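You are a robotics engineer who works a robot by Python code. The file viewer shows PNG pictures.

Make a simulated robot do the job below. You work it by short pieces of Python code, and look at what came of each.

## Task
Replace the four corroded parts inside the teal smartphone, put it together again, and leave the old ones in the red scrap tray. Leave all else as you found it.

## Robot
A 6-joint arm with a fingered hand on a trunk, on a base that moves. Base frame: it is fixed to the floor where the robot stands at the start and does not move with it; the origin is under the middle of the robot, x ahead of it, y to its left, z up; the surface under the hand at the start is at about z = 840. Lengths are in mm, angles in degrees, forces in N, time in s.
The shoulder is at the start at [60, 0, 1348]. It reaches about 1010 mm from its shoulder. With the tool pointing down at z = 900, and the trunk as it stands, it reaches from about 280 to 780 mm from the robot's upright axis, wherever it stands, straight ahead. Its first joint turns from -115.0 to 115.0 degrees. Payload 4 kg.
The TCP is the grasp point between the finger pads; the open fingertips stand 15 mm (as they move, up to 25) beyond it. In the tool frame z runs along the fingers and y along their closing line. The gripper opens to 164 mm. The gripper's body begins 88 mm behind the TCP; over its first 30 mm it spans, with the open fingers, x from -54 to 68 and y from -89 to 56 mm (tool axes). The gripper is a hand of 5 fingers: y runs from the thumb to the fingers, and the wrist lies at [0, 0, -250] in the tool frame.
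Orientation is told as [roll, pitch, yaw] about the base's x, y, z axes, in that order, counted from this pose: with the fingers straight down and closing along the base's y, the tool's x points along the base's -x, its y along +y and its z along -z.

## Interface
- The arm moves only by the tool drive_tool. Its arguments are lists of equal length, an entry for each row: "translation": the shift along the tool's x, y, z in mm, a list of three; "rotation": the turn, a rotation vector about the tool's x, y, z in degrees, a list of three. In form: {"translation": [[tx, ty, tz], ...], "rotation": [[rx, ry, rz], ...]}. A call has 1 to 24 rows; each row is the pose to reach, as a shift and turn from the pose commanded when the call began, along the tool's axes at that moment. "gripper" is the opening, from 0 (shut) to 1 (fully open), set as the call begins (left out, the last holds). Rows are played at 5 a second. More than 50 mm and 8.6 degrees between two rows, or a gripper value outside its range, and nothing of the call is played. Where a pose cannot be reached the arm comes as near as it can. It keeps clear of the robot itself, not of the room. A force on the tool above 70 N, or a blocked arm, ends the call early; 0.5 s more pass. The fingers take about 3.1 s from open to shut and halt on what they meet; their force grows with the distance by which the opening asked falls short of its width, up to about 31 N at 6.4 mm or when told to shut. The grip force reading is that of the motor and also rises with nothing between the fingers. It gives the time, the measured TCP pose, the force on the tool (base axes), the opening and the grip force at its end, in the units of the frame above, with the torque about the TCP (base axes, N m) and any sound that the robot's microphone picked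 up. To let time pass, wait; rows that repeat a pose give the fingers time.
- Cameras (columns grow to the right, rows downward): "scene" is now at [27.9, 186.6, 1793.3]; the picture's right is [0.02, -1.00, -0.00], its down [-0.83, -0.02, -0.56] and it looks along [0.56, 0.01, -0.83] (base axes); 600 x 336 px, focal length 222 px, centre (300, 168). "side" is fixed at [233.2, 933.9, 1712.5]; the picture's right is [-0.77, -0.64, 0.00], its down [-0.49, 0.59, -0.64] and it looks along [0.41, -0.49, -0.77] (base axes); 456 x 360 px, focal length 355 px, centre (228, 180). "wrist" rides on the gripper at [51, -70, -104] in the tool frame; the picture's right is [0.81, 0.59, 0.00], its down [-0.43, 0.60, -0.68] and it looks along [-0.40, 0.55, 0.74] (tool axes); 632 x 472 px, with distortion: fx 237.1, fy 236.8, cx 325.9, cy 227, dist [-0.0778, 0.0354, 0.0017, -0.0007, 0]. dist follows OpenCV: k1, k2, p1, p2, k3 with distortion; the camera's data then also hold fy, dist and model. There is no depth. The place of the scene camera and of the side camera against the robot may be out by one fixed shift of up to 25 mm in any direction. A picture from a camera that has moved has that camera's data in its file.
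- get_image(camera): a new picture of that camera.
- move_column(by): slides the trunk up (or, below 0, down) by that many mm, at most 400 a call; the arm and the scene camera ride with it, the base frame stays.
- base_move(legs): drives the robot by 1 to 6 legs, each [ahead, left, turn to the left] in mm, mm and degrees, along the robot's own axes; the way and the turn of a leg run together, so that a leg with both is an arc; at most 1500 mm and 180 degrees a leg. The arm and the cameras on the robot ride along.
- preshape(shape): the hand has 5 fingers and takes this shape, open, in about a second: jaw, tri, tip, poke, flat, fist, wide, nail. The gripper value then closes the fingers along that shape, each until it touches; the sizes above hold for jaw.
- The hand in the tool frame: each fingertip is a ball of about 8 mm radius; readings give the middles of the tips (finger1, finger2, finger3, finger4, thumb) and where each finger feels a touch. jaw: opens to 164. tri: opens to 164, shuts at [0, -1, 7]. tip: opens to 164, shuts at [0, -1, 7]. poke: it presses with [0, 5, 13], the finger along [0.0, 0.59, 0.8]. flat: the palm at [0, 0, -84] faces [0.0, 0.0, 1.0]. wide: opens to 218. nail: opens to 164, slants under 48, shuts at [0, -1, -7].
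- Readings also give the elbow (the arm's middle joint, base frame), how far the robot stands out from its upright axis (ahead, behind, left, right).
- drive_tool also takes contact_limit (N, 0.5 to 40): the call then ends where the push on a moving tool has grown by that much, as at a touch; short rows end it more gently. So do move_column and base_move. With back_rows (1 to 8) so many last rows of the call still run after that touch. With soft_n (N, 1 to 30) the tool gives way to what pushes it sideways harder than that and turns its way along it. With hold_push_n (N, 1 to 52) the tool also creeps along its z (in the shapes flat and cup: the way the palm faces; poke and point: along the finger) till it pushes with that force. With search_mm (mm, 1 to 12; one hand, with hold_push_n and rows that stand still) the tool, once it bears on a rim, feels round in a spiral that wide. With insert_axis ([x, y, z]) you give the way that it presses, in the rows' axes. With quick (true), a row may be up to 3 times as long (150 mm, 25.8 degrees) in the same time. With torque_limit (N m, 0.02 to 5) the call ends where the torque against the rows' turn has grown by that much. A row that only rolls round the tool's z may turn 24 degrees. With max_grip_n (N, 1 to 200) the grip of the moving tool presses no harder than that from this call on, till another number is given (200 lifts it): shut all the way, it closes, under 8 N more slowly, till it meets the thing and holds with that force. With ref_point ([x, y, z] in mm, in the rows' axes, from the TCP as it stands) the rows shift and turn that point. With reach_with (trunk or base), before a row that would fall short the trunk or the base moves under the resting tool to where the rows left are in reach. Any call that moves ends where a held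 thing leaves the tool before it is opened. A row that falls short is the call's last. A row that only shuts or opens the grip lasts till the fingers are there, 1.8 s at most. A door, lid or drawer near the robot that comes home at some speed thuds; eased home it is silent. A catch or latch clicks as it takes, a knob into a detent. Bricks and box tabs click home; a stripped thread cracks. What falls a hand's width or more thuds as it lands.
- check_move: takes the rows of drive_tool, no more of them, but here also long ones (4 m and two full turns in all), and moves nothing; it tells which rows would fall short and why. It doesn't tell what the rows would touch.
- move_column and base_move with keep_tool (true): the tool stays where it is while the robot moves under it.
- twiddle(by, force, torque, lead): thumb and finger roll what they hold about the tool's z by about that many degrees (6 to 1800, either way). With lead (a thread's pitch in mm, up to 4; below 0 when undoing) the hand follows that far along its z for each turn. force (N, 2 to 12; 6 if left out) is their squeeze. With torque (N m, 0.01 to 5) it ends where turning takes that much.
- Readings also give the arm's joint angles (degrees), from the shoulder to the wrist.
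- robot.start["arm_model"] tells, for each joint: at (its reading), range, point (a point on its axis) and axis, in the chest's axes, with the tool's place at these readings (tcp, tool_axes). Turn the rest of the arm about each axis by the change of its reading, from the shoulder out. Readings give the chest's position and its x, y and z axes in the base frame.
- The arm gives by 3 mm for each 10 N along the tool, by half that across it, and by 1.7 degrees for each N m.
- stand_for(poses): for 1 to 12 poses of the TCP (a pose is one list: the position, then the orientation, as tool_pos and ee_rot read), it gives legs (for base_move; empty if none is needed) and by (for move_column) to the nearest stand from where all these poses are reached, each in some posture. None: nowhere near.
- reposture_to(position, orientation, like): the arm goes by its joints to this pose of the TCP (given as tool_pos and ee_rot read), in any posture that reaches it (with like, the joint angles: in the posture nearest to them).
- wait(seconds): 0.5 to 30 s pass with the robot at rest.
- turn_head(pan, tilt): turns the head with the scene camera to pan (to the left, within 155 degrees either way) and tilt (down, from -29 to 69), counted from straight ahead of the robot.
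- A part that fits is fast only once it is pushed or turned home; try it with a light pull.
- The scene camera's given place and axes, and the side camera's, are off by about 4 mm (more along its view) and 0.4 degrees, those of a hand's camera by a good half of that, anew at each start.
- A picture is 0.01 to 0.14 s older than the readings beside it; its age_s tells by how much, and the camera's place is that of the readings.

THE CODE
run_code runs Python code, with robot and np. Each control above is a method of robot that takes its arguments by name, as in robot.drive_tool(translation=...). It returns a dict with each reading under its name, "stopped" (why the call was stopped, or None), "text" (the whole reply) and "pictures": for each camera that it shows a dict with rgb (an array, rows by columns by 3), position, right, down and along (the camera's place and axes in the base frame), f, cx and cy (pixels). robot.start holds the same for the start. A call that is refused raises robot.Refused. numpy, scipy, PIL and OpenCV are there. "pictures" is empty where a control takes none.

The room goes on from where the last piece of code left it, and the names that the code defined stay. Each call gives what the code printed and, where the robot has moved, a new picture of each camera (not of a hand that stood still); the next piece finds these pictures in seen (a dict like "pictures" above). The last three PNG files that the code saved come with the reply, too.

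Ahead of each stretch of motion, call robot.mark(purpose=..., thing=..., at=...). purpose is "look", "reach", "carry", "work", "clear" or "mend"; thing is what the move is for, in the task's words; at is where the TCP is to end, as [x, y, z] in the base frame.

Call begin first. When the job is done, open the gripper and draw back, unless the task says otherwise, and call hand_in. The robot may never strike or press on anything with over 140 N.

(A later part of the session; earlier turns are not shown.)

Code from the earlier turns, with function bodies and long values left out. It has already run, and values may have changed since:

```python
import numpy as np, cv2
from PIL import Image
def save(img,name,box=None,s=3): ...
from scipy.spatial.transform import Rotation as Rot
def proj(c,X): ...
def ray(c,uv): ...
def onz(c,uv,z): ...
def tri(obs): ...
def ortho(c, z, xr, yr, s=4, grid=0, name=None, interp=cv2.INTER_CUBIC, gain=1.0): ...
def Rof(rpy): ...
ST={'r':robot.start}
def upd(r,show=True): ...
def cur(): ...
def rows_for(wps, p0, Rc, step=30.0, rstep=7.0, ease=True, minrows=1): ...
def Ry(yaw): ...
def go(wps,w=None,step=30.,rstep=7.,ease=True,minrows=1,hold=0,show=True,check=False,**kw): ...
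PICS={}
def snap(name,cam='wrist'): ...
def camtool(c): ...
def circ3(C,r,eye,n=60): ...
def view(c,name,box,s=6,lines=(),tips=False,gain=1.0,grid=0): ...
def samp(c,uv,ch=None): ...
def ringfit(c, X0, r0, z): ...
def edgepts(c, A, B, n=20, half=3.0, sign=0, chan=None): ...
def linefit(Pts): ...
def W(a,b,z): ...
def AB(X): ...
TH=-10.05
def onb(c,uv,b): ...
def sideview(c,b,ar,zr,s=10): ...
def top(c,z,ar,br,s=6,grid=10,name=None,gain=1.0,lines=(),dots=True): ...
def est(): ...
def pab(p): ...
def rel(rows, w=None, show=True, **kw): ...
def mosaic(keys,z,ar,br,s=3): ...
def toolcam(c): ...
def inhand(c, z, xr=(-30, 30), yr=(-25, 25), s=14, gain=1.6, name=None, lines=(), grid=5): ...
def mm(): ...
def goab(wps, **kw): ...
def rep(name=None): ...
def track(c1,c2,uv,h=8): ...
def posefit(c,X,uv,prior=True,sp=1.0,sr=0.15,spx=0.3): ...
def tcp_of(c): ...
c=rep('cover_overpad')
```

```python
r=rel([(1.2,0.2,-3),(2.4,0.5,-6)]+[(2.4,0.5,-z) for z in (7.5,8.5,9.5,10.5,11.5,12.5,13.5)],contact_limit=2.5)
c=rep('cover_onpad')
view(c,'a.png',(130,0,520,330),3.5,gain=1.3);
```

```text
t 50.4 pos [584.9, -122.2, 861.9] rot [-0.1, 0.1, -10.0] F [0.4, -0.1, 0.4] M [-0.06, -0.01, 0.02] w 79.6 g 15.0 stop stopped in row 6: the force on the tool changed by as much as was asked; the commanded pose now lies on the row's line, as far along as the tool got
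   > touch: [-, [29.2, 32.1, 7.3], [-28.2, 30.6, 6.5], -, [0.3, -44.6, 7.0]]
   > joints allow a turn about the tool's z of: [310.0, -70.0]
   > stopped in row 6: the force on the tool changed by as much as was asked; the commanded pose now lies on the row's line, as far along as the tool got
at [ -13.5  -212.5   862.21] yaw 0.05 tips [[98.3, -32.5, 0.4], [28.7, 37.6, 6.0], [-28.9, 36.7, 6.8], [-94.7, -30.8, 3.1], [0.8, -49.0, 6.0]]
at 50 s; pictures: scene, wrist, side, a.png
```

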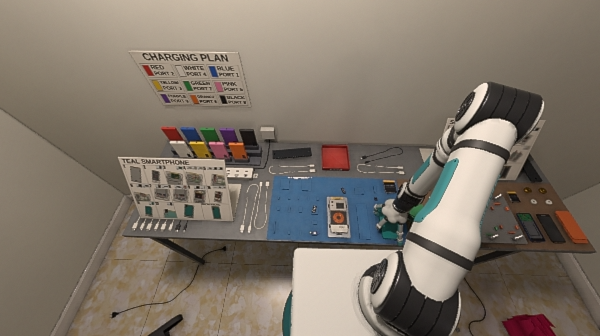

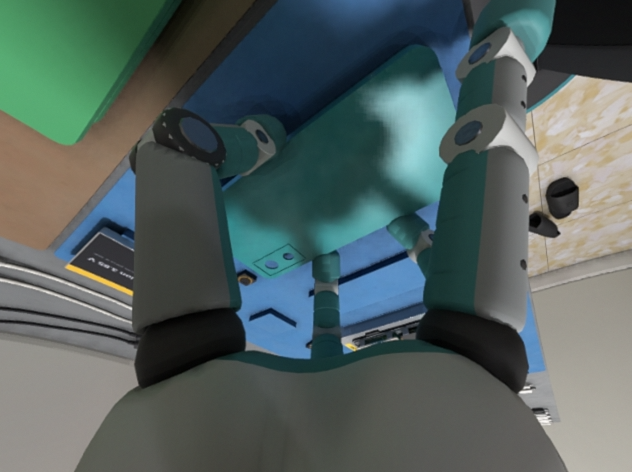

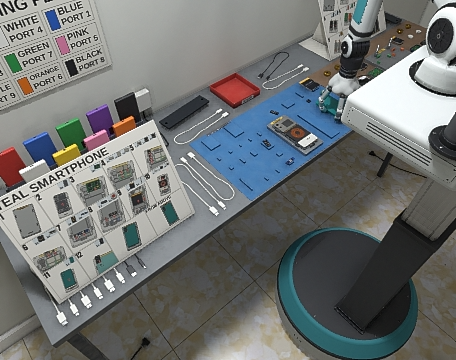

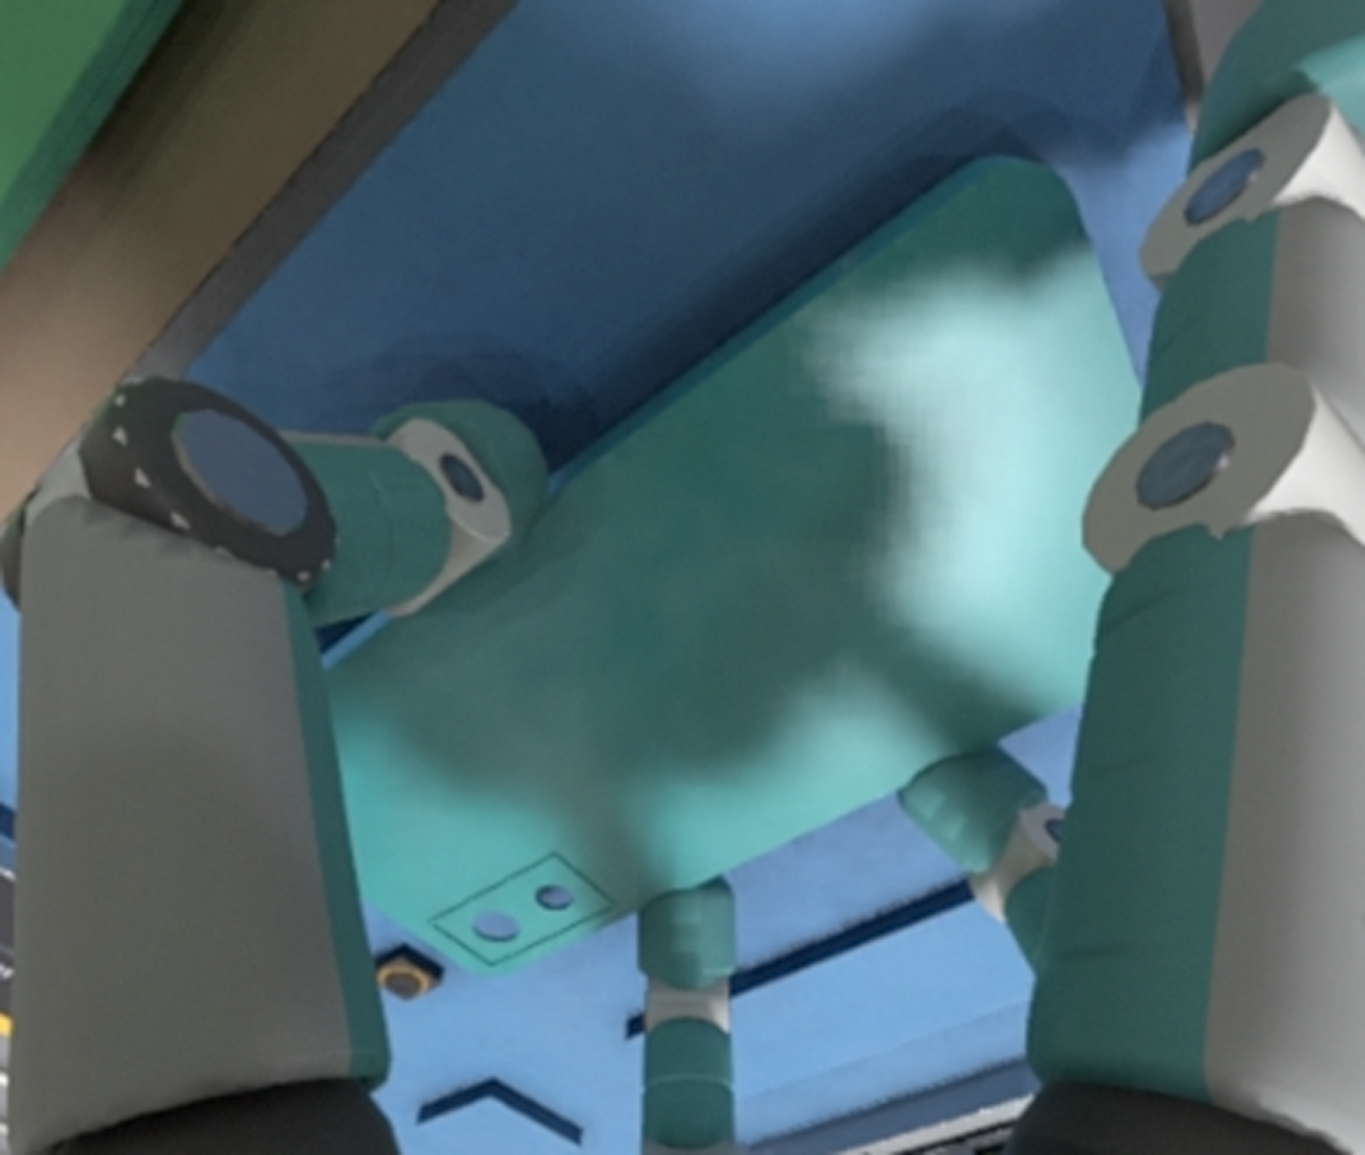

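```python
robot.mark(purpose='clear',thing='back cover of the teal smartphone',at=W(-13,-212,890).round().tolist())
r=rel([(0,0,0)],w=96,max_grip_n=200)
c=rep('cover_released')
r=rel([(0,0,5),(0,0,15),(0,3,28)])
c=rep('cover_left')
s=snap('side2','side')
Image.fromarray(np.hstack([top(s,862,(-100,100),(-80,50),5,10,dots=False),top(c,856,(-120,80),(-280,-150),5,10,dots=False)])).save('a.png')
```

```text
t 51.9 pos [585.0, -123.8, 862.4] rot [0.0, 0.2, -10.0] F [0.1, -0.4, 1.1] M [-0.01, 0.0, 0.01] w 96.7 g 0.1 stop None
   > mean force: [0.3, -0.02, 0.41]
   > joints allow a turn about the tool's z of: [310.0, -70.0]
at [ -12.94 -212.6   862.22] yaw 0.05 tips [[111.9, -36.4, -9.8], [33.2, 44.9, 6.4], [-32.6, 44.8, 7.7], [-112.4, -34.7, -10.1], [-0.2, -56.9, 6.2]]
t 52.9 pos [583.7, -121.8, 889.4] rot [-0.1, 0.1, -10.0] F [1.0, 0.3, -0.5] M [0.0, 0.0, 0.01] w 96.7 g 0.2 stop None
   > joints allow a turn about the tool's z of: [300.0, -60.0]
at [ -13.68 -211.22  888.91] yaw 0.05 tips [[111.9, -36.4, -9.8], [33.2, 44.9, 6.4], [-32.6, 44.8, 7.7], [-113.3, -36.9, -10.6], [-0.2, -56.9, 6.2]]
at 53 s; pictures: scene, wrist, side, a.png
```

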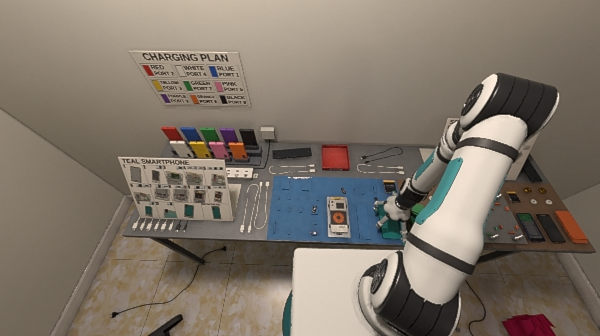

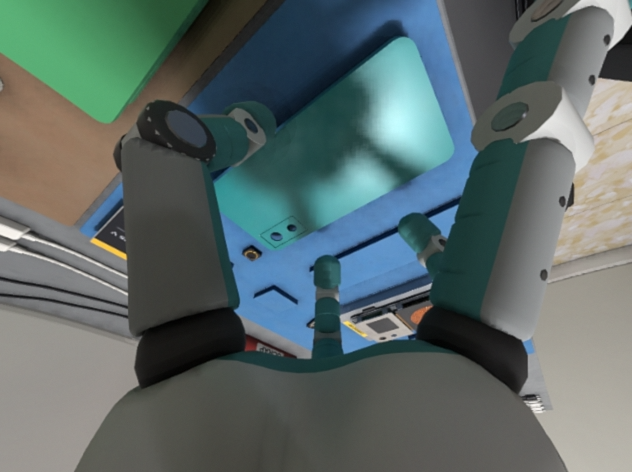

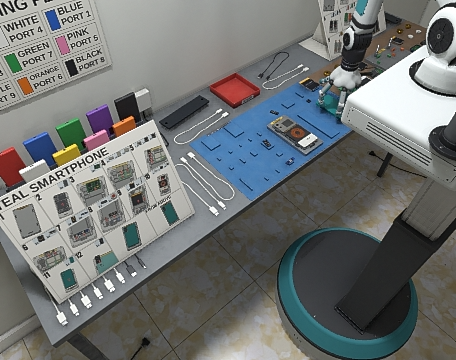

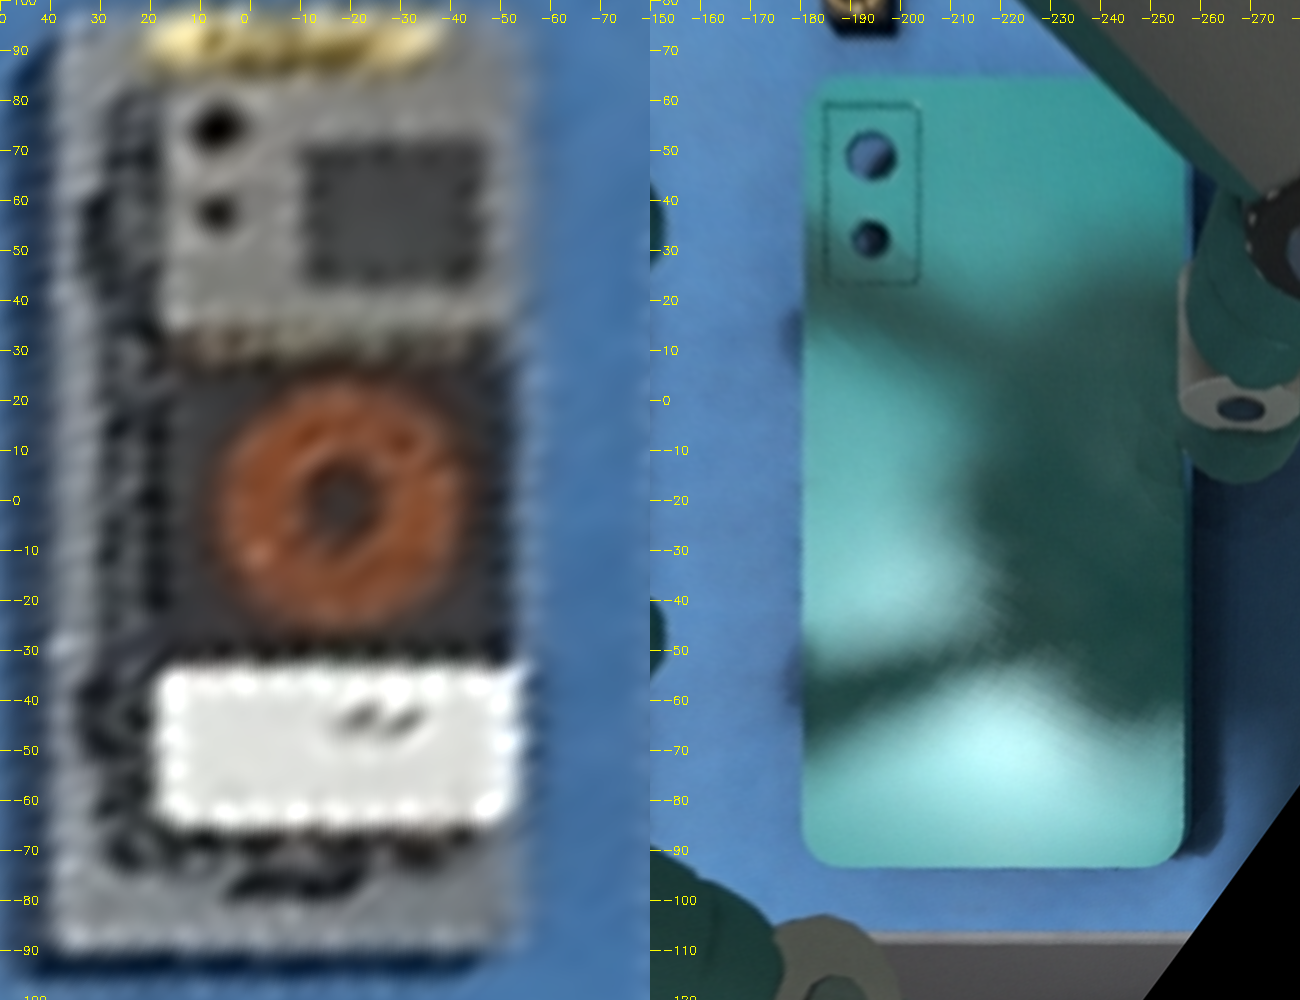

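```python
robot.mark(purpose='reach',thing='charging coil inside the teal smartphone',at=W(0,4,900).round().tolist())
r=goab([(-8,-130,900,0),(-3,-50,897,0)],w=88,step=30)
c1=rep('in1a')
r=goab([(0,4,897,0)],step=25)
c2=rep('in1b')
view(c1,'a.png',(215,110,480,330),5,gain=1.3);
view(c2,'b.png',(200,10,490,270),5,gain=1.3);
Image.fromarray(np.hstack([top(c,864,(-90,90),(-50,50),7,10,gain=1.3,dots=False) for c in (c1,c2)])).save('c.png')
```

```text
t 54.8 pos [621.6, 39.3, 896.7] rot [0.0, 0.1, -10.0] F [0.4, -0.4, -0.5] M [-0.01, -0.02, -0.01] w 88.8 g 0.2 stop None
   > joints allow a turn about the tool's z of: [360.0, -130.0]
at [ -4.1  -45.97 896.67] yaw 0.05 tips [[112.5, -36.9, -10.9], [30.5, 41.4, 5.7], [-30.3, 41.7, 6.2], [-110.0, -36.1, -7.9], [-0.3, -51.2, 5.7]]
t 56.0 pos [635.6, 86.8, 896.0] rot [0.0, 0.2, -9.9] F [-0.1, 0.4, 0.0] M [-0.03, -0.03, 0.0] w 88.8 g 0.1 stop None
   > joints allow a turn about the tool's z of: [290.0, -130.0]
at [  0.1    3.74 895.52] yaw 0.15 tips [[112.5, -36.9, -10.9], [30.5, 41.4, 5.7], [-30.3, 41.7, 6.2], [-110.0, -36.1, -7.9], [-0.3, -51.2, 5.7]]
at 56 s; pictures: scene, wrist, side, a.png, b.png, c.png
```

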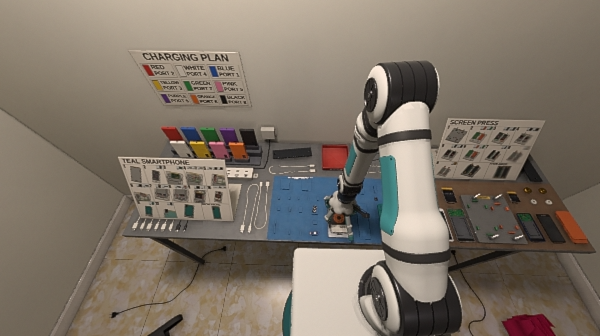

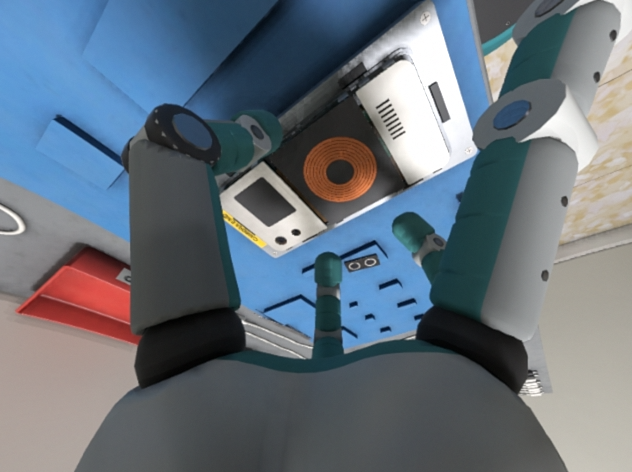

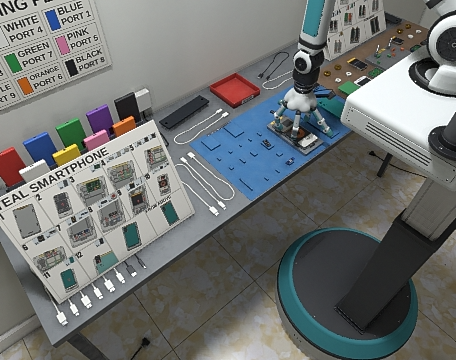

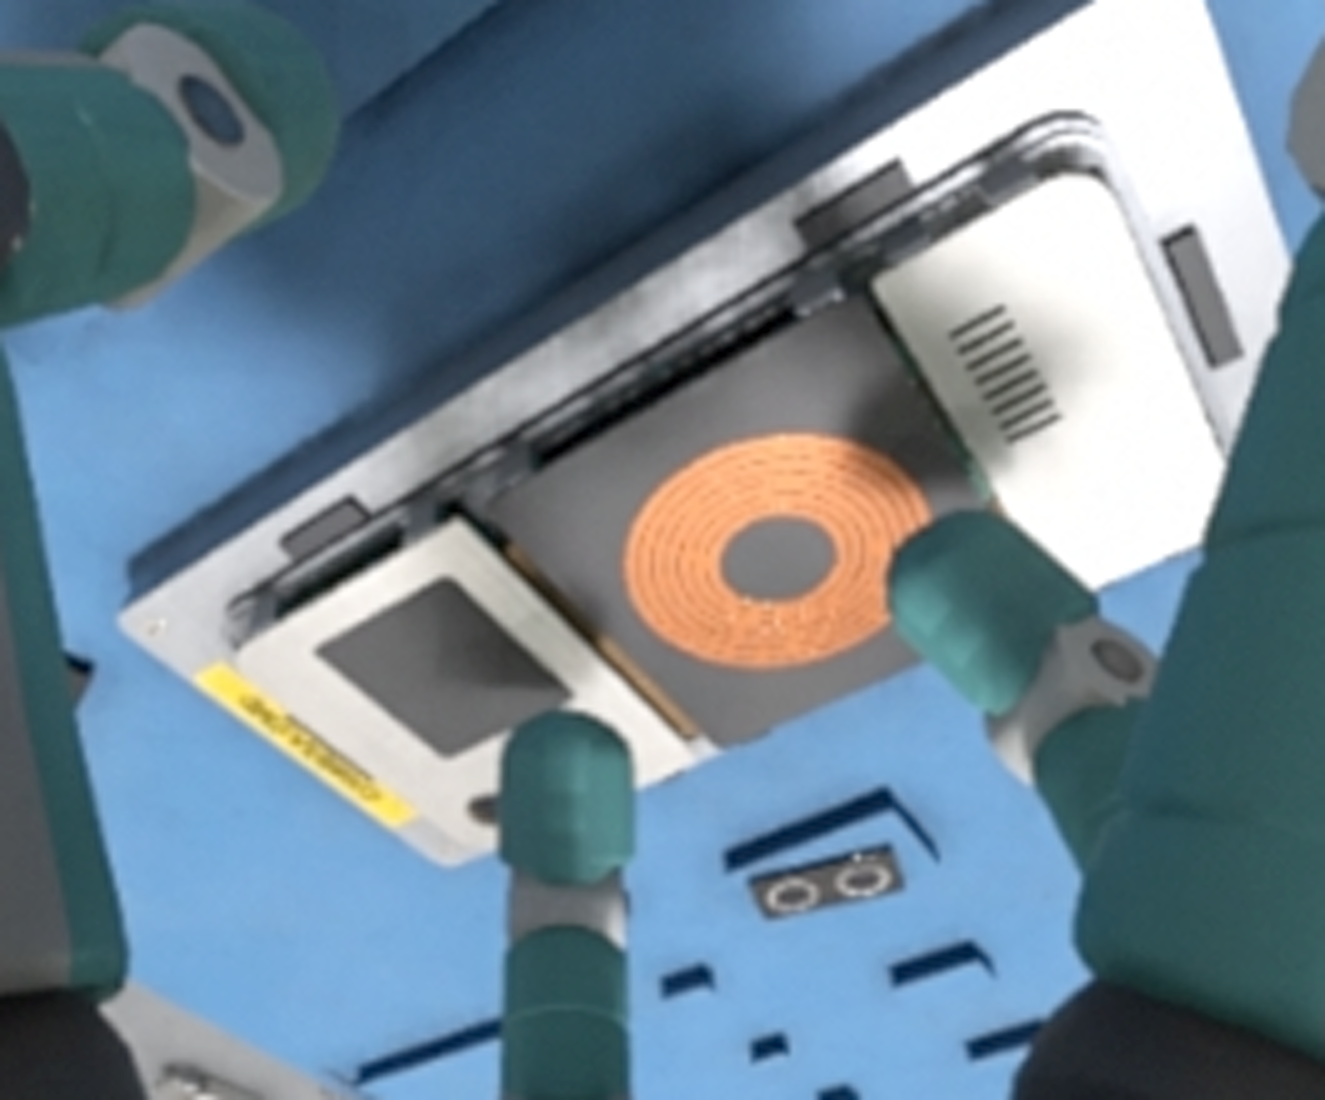

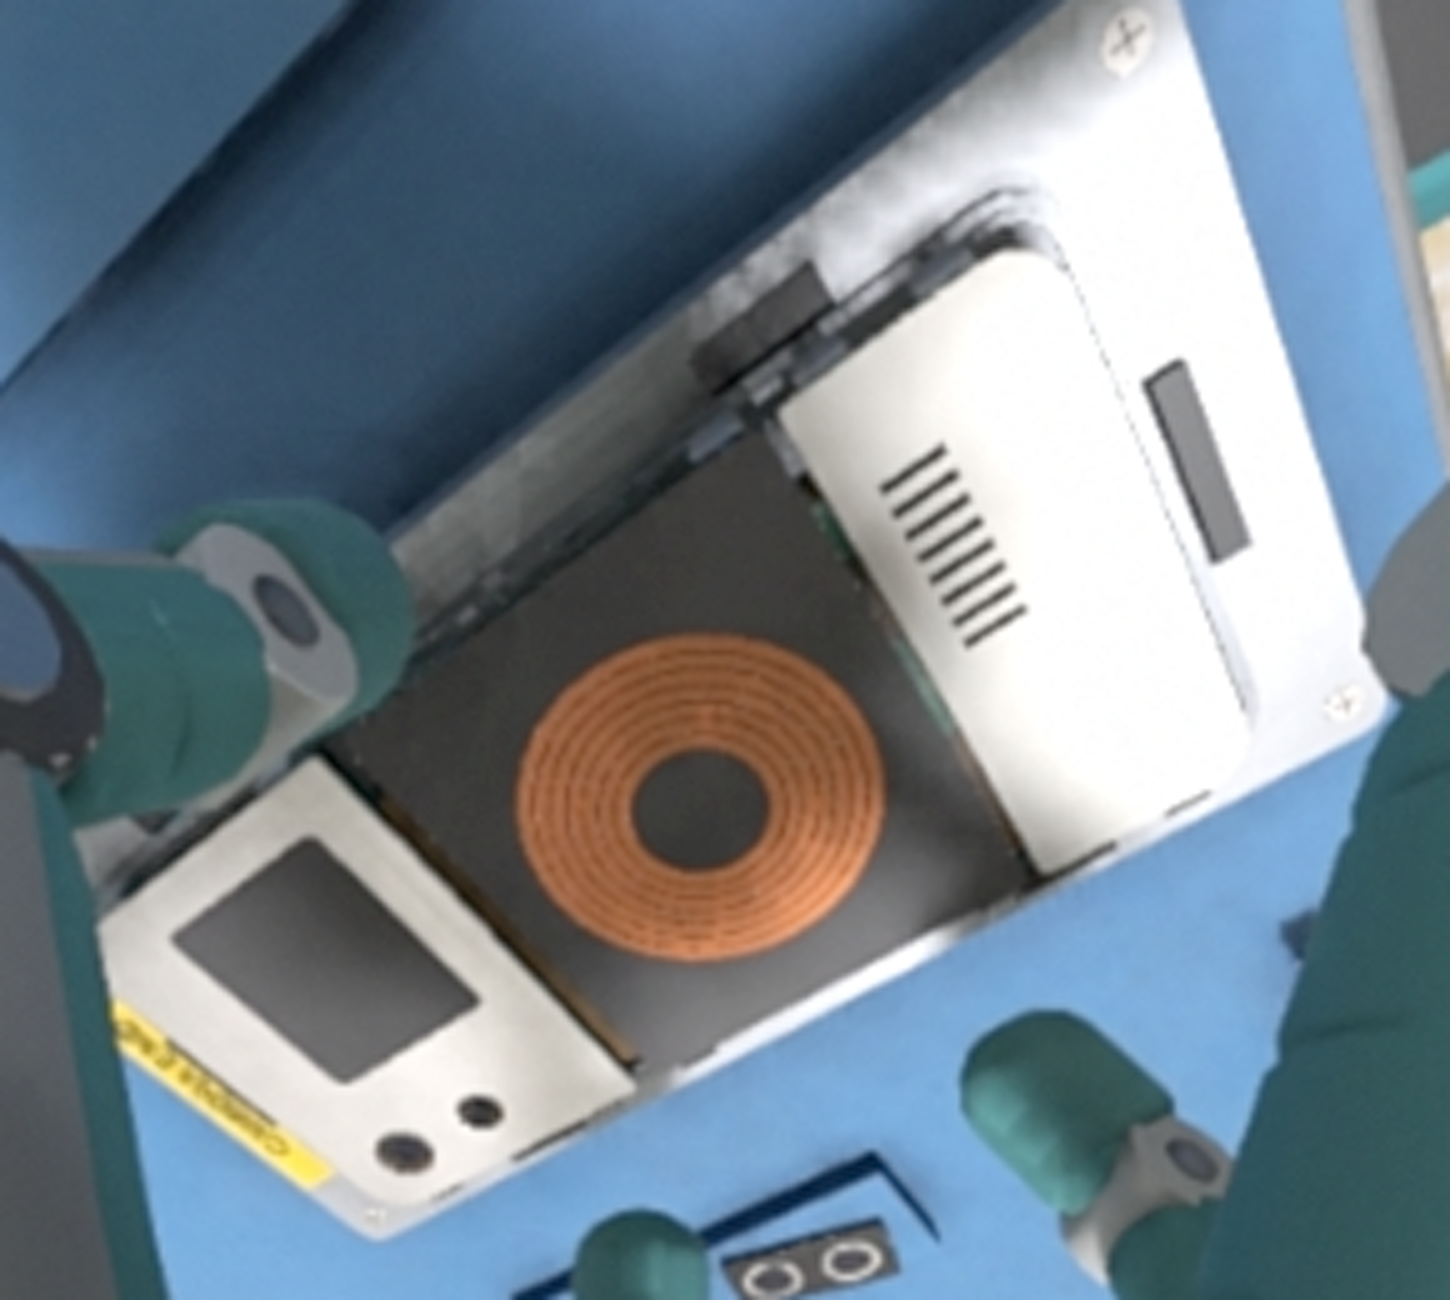

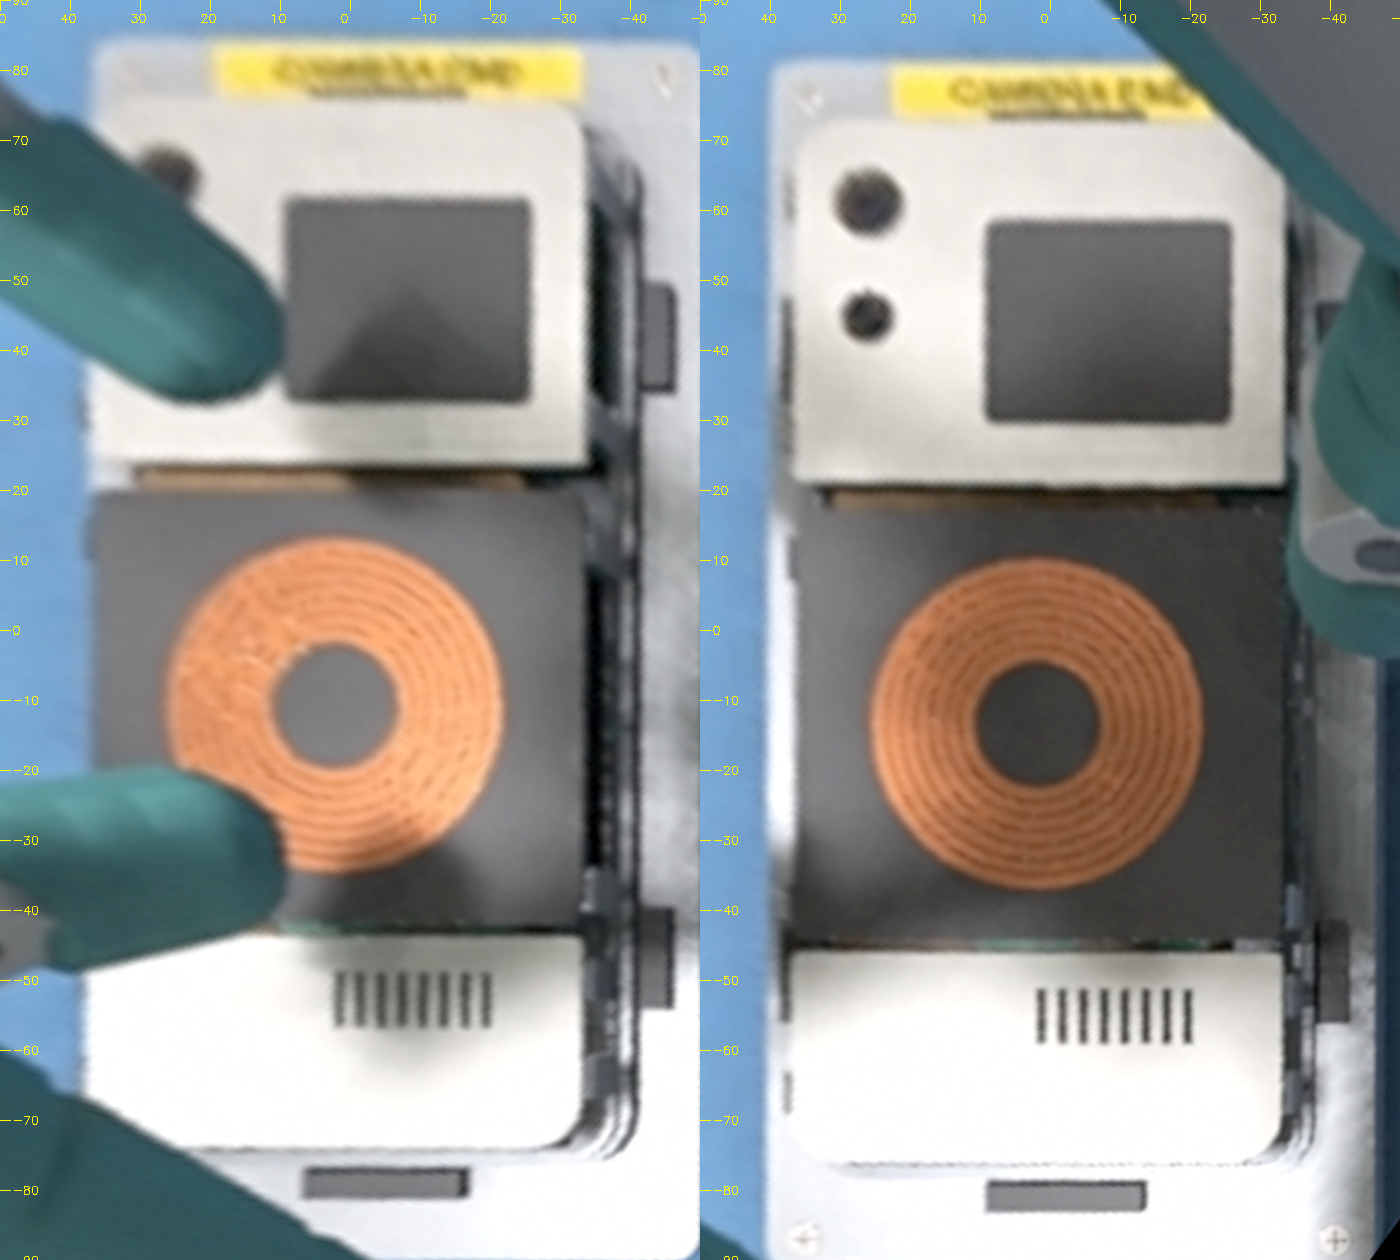

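```python
c1,c2=PICS['in1a'],PICS['in1b']
view(c1,'a.png',(250,180,370,260),12,gain=1.8,grid=10);
view(c1,'b.png',(345,120,455,200),13,gain=1.8,grid=10);
Image.fromarray(np.vstack([sideview(c1,-33.5,(-85,85),(845,872),8),sideview(c2,-33.5,(-85,85),(845,872),8),sideview(PICS['cover_left'],-35,(-85,85),(845,872),8)])).save('c.png')
```

```text
at 56 s; pictures: a.png, b.png, c.png
```

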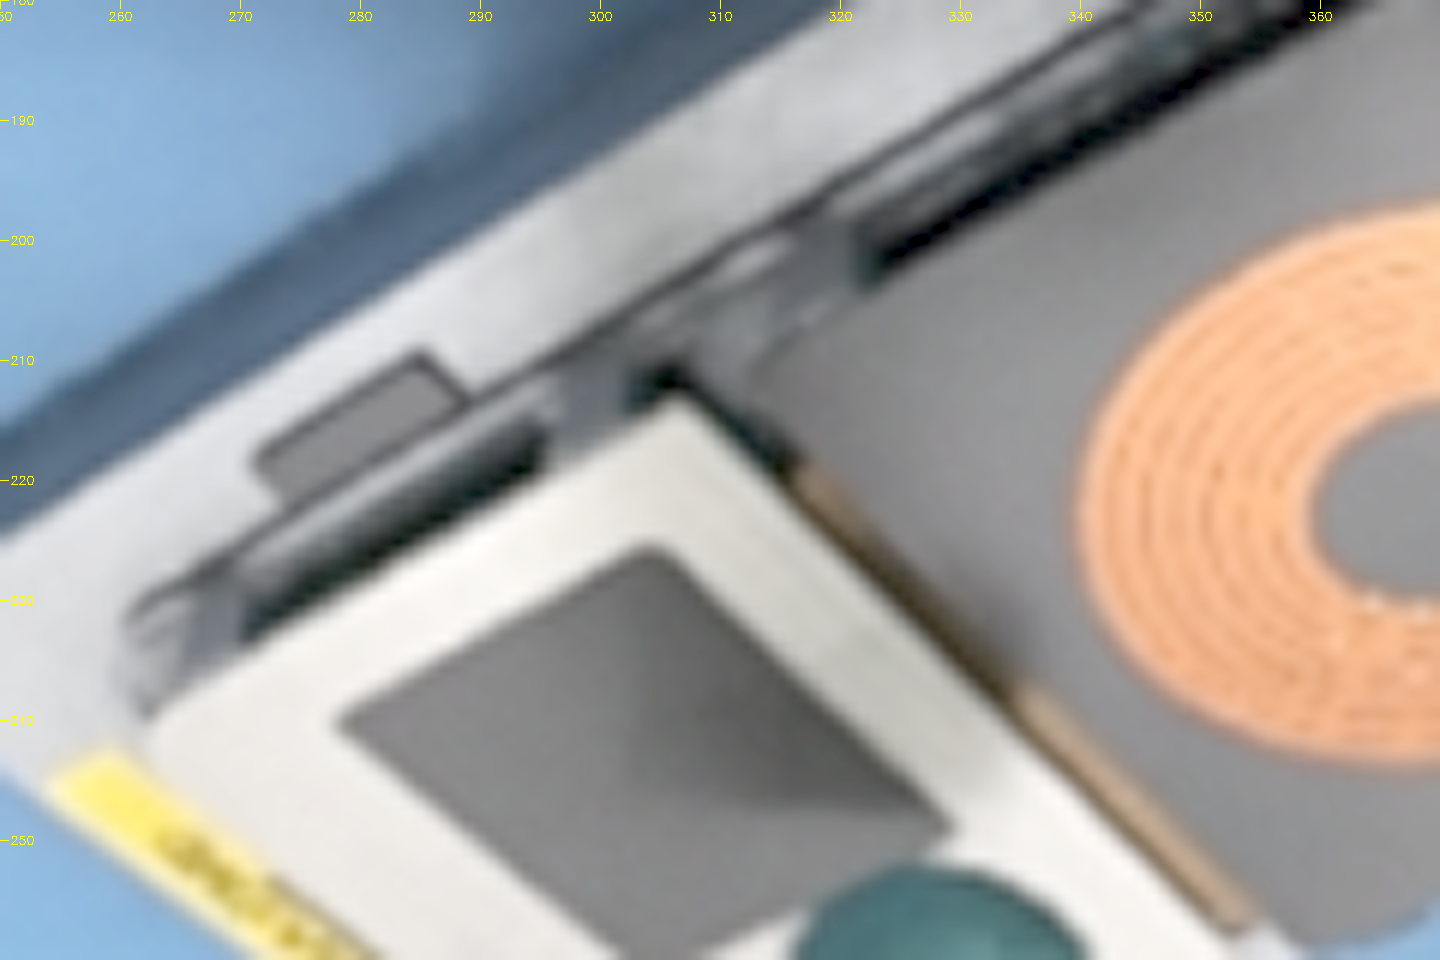

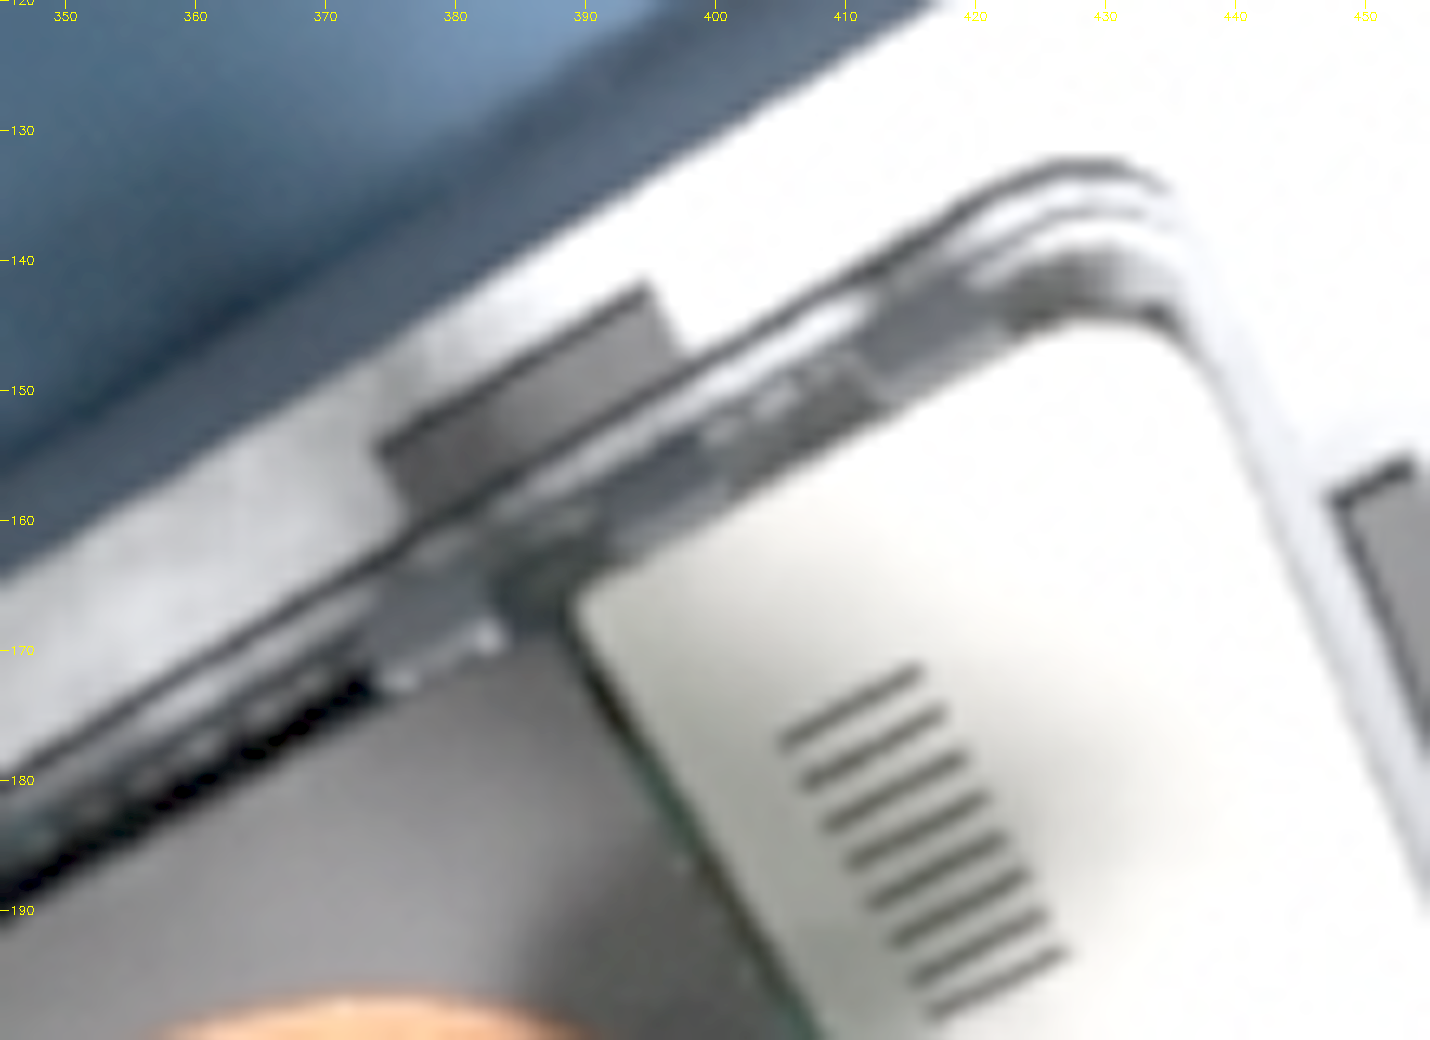

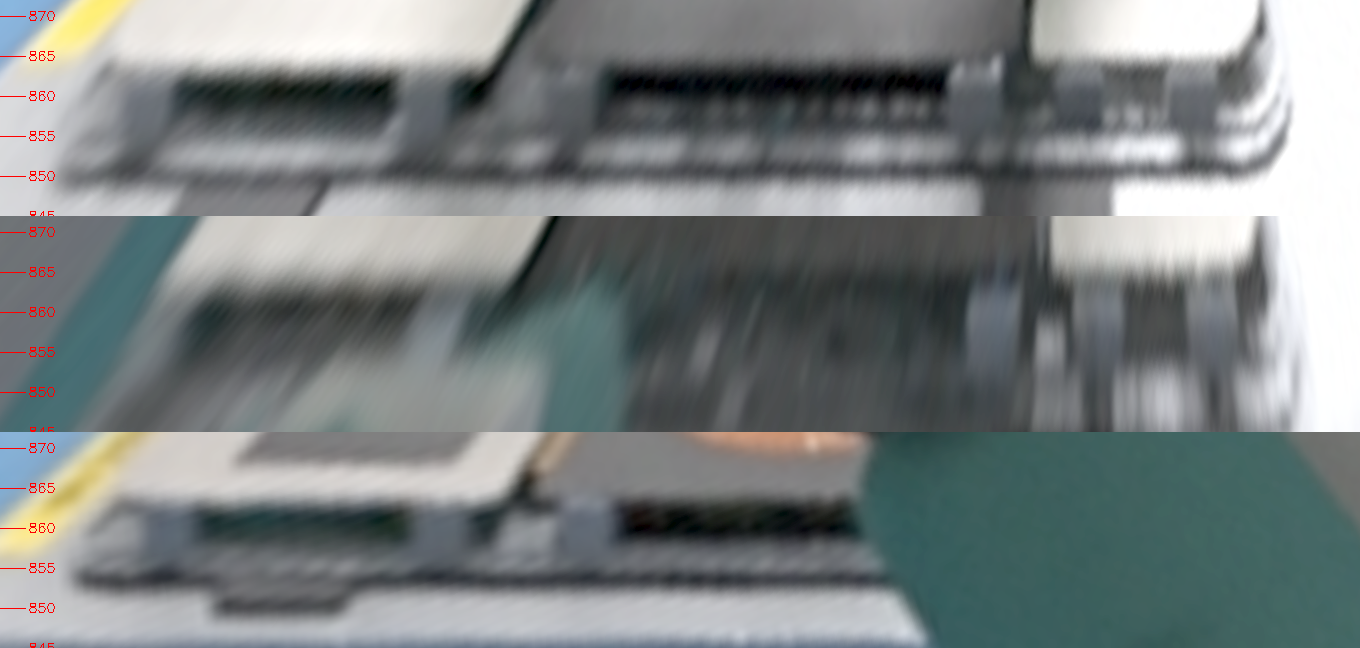

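```python
ks=[k for k in PICS if 'tool_pos' in PICS[k] and PICS[k]['rgb'].shape[0]==472 and k not in('_','cover_pull')]
T=np.array([camtool(PICS[k])[0] for k in ks]); print(len(ks),T.mean(0),T.std(0))
Rs=Rot.from_matrix([camtool(PICS[k])[1] for k in ks]); RC=Rs.mean().as_matrix(); print(np.degrees((Rs*Rs.mean().inv()).as_rotvec()).std(0))
CT0=T.mean(0); RC0=RC.copy()
CT=CT0+[0,0,1.5]
def cal(c):
    if isinstance(c,str): c=PICS[c]
    if c.get('fixed'): return c
    d=dict(c); R=Rof(c['ee_rot']); d['position']=np.array(c['tool_pos'])+R@CT; M=R@RC
    d['right'],d['down'],d['along']=M[:,0],M[:,1],M[:,2]; return d
def mm(): return pab(np.array(ST['r']['tool_pos']))
def goab(wps,**kw): return go([(W(*w[:3]),TH+w[3]) for w in wps],**kw)
def rep(name=None):
    print('at',mm(),'yaw',round(ST['r']['ee_rot'][2]-TH,2),'tips',ST['r']['fingertips'])
    if name: snap(name); return cal(name)
c1,c2=cal('in1a'),cal('in1b')
# features on the plates in both pictures
F={'coil':((215+779/5,110+557/5),(200+701/5,10+809/5)),'sq1':((215+452/5,110+575/5),(200+312/5,10+833/5)),'sq2':((215+312/5,110+652/5),(200+168/5,10+937/5)),'sq3':((215+575/5,110+693/5),(200+484/5,10+1002/5)),'sq4':((215+445/5,110+760/5),(200+345/5,10+1086/5)),
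 'g1':((215+977/5,110+322/5),(200+912/5,10+468/5)),'g8':((215+1034/5,110+429/5),(200+997/5,10+627/5)),'tp':((215+462/5,110+513/5),(200+318/5,10+755/5)),'bp':((215+870/5,110+282/5),(200+777/5,10+408/5))}
for k,(u1,u2) in F.items():
    X,e=tri([(c1,u1),(c2,u2)]); print(k,pab(X),e)
Image.fromarray(np.hstack([top(c,864,(-90,90),(-50,50),7,5,gain=1.5,dots=False) for c in (c1,c2)])).save('c.png')
```

```text
26 [  51.103  -70.466 -104.656] [0.786 0.892 0.716]
[0.058 0.077 0.054]
coil [-13.88  -1.03 865.12] [array([-0.4,  0.2]), array([ 0.4, -0.3])]
sq1 [ 27.68 -28.28 866.69] [array([-0.4,  0.3]), array([ 0.4, -0.4])]
sq2 [ 56.34 -28.53 866.45] [array([ 0.1, -0.1]), array([-0.1,  0.1])]
sq3 [ 30.38   8.07 862.63] [array([-0.2,  0.2]), array([ 0.3, -0.2])]
sq4 [ 57.87   6.96 864.69] [array([ 0.1, -0.1]), array([-0.1,  0.1])]
g1 [-54.69 -22.26 865.69] [array([-0.4,  0.2]), array([ 0.5, -0.3])]
g8 [-54.7   -0.74 864.68] [array([-0.2,  0.1]), array([ 0.3, -0.1])]
tp [ 20.93 -34.69 863.15] [array([-0.5,  0.4]), array([ 0.6, -0.5])]
bp [-45.95 -35.41 865.52] [array([-0.2,  0.1]), array([ 0.3, -0.2])]
at 56 s; pictures: c.png
```

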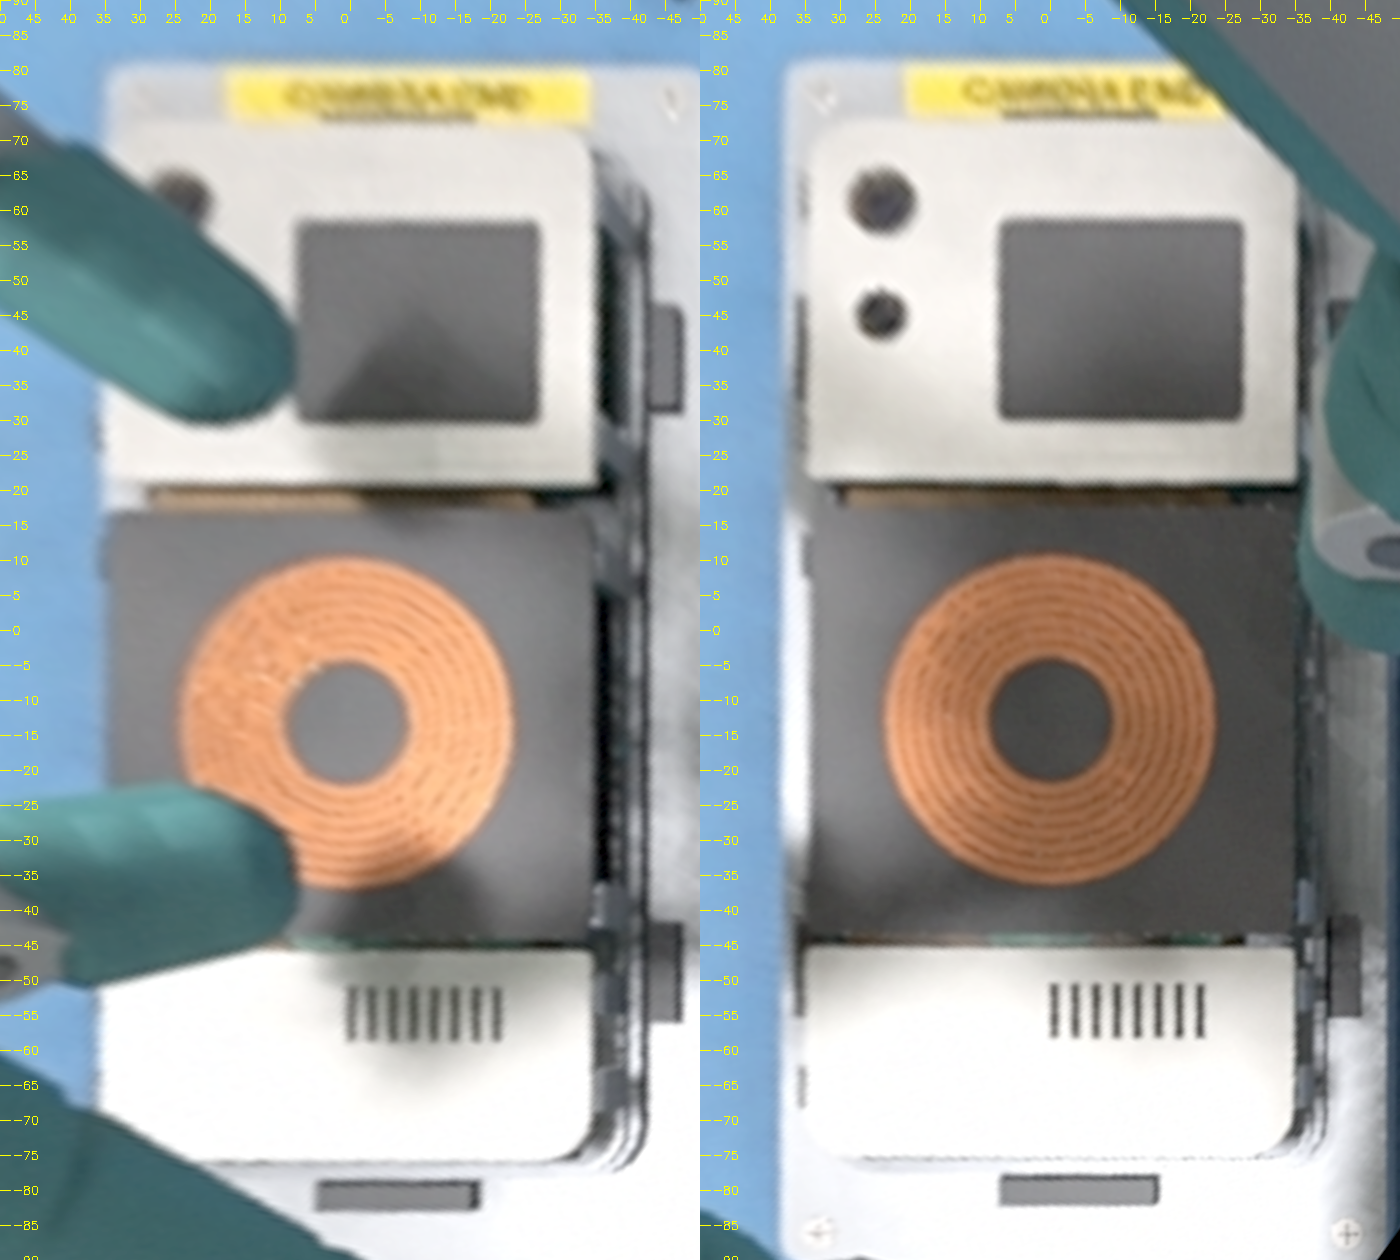

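```python
robot.mark(purpose='reach',thing='charging coil inside the teal smartphone',at=W(-14.2,20,869.8).round().tolist())
r=upd(robot.preshape(shape='tip')); print(r['fingertips'])
r=goab([(-14.2,20,884,0)],w=112,step=8,minrows=5)
c=rep('coil_above')
d=np.array([-14.2,20,869.8])-mm()
r=rel([(d[0]*min(1,f*2),d[1]*min(1,f*2),d[2]*f) for f in (.3,.55,.75,.9,1)],contact_limit=3)
c=rep('coil_down')
view(c,'a.png',(180,20,500,300),4.5,tips=True,gain=1.4);
```

```text
t 56.9 pos [635.7, 86.9, 896.1] rot [0.0, 0.1, -10.0] F [-0.2, 0.2, -0.6] M [0.03, -0.02, 0.01] w 159.2 g 0.0 stop None
[[112.5, -36.9, -10.9], [53.3, 71.2, 6.7], [-53.5, 72.2, 7.0], [-110.0, -36.1, -7.9], [0.2, -88.5, 7.3]]
t 58.4 pos [625.0, 105.9, 885.5] rot [-0.1, 0.2, -9.9] F [-0.3, -1.0, -0.4] M [-0.03, -0.03, -0.01] w 109.6 g 0.1 stop None
   > joints allow a turn about the tool's z of: [300.0, -140.0]
at [-13.34  19.8  885.5 ] yaw 0.15 tips [[110.5, -35.6, -10.0], [34.8, 47.9, 6.9], [-35.1, 48.6, 6.9], [-110.0, -35.2, -7.8], [-0.1, -62.9, 7.0]]
t 59.8 pos [623.1, 104.6, 868.7] rot [-0.1, 0.2, -10.0] F [0.5, 0.2, 0.5] M [-0.02, 0.02, 0.0] w 112.0 g 0.0 stop None
   > joints allow a turn about the tool's z of: [260.0, -100.0]
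at [-14.99  18.19 868.7 ] yaw 0.05 tips [[112.7, -36.8, -11.6], [38.3, 50.4, 6.7], [-37.0, 52.6, 7.3], [-110.0, -35.2, -7.8], [0.3, -63.6, 6.4]]
at 60 s; pictures: scene, wrist, side, a.png
```

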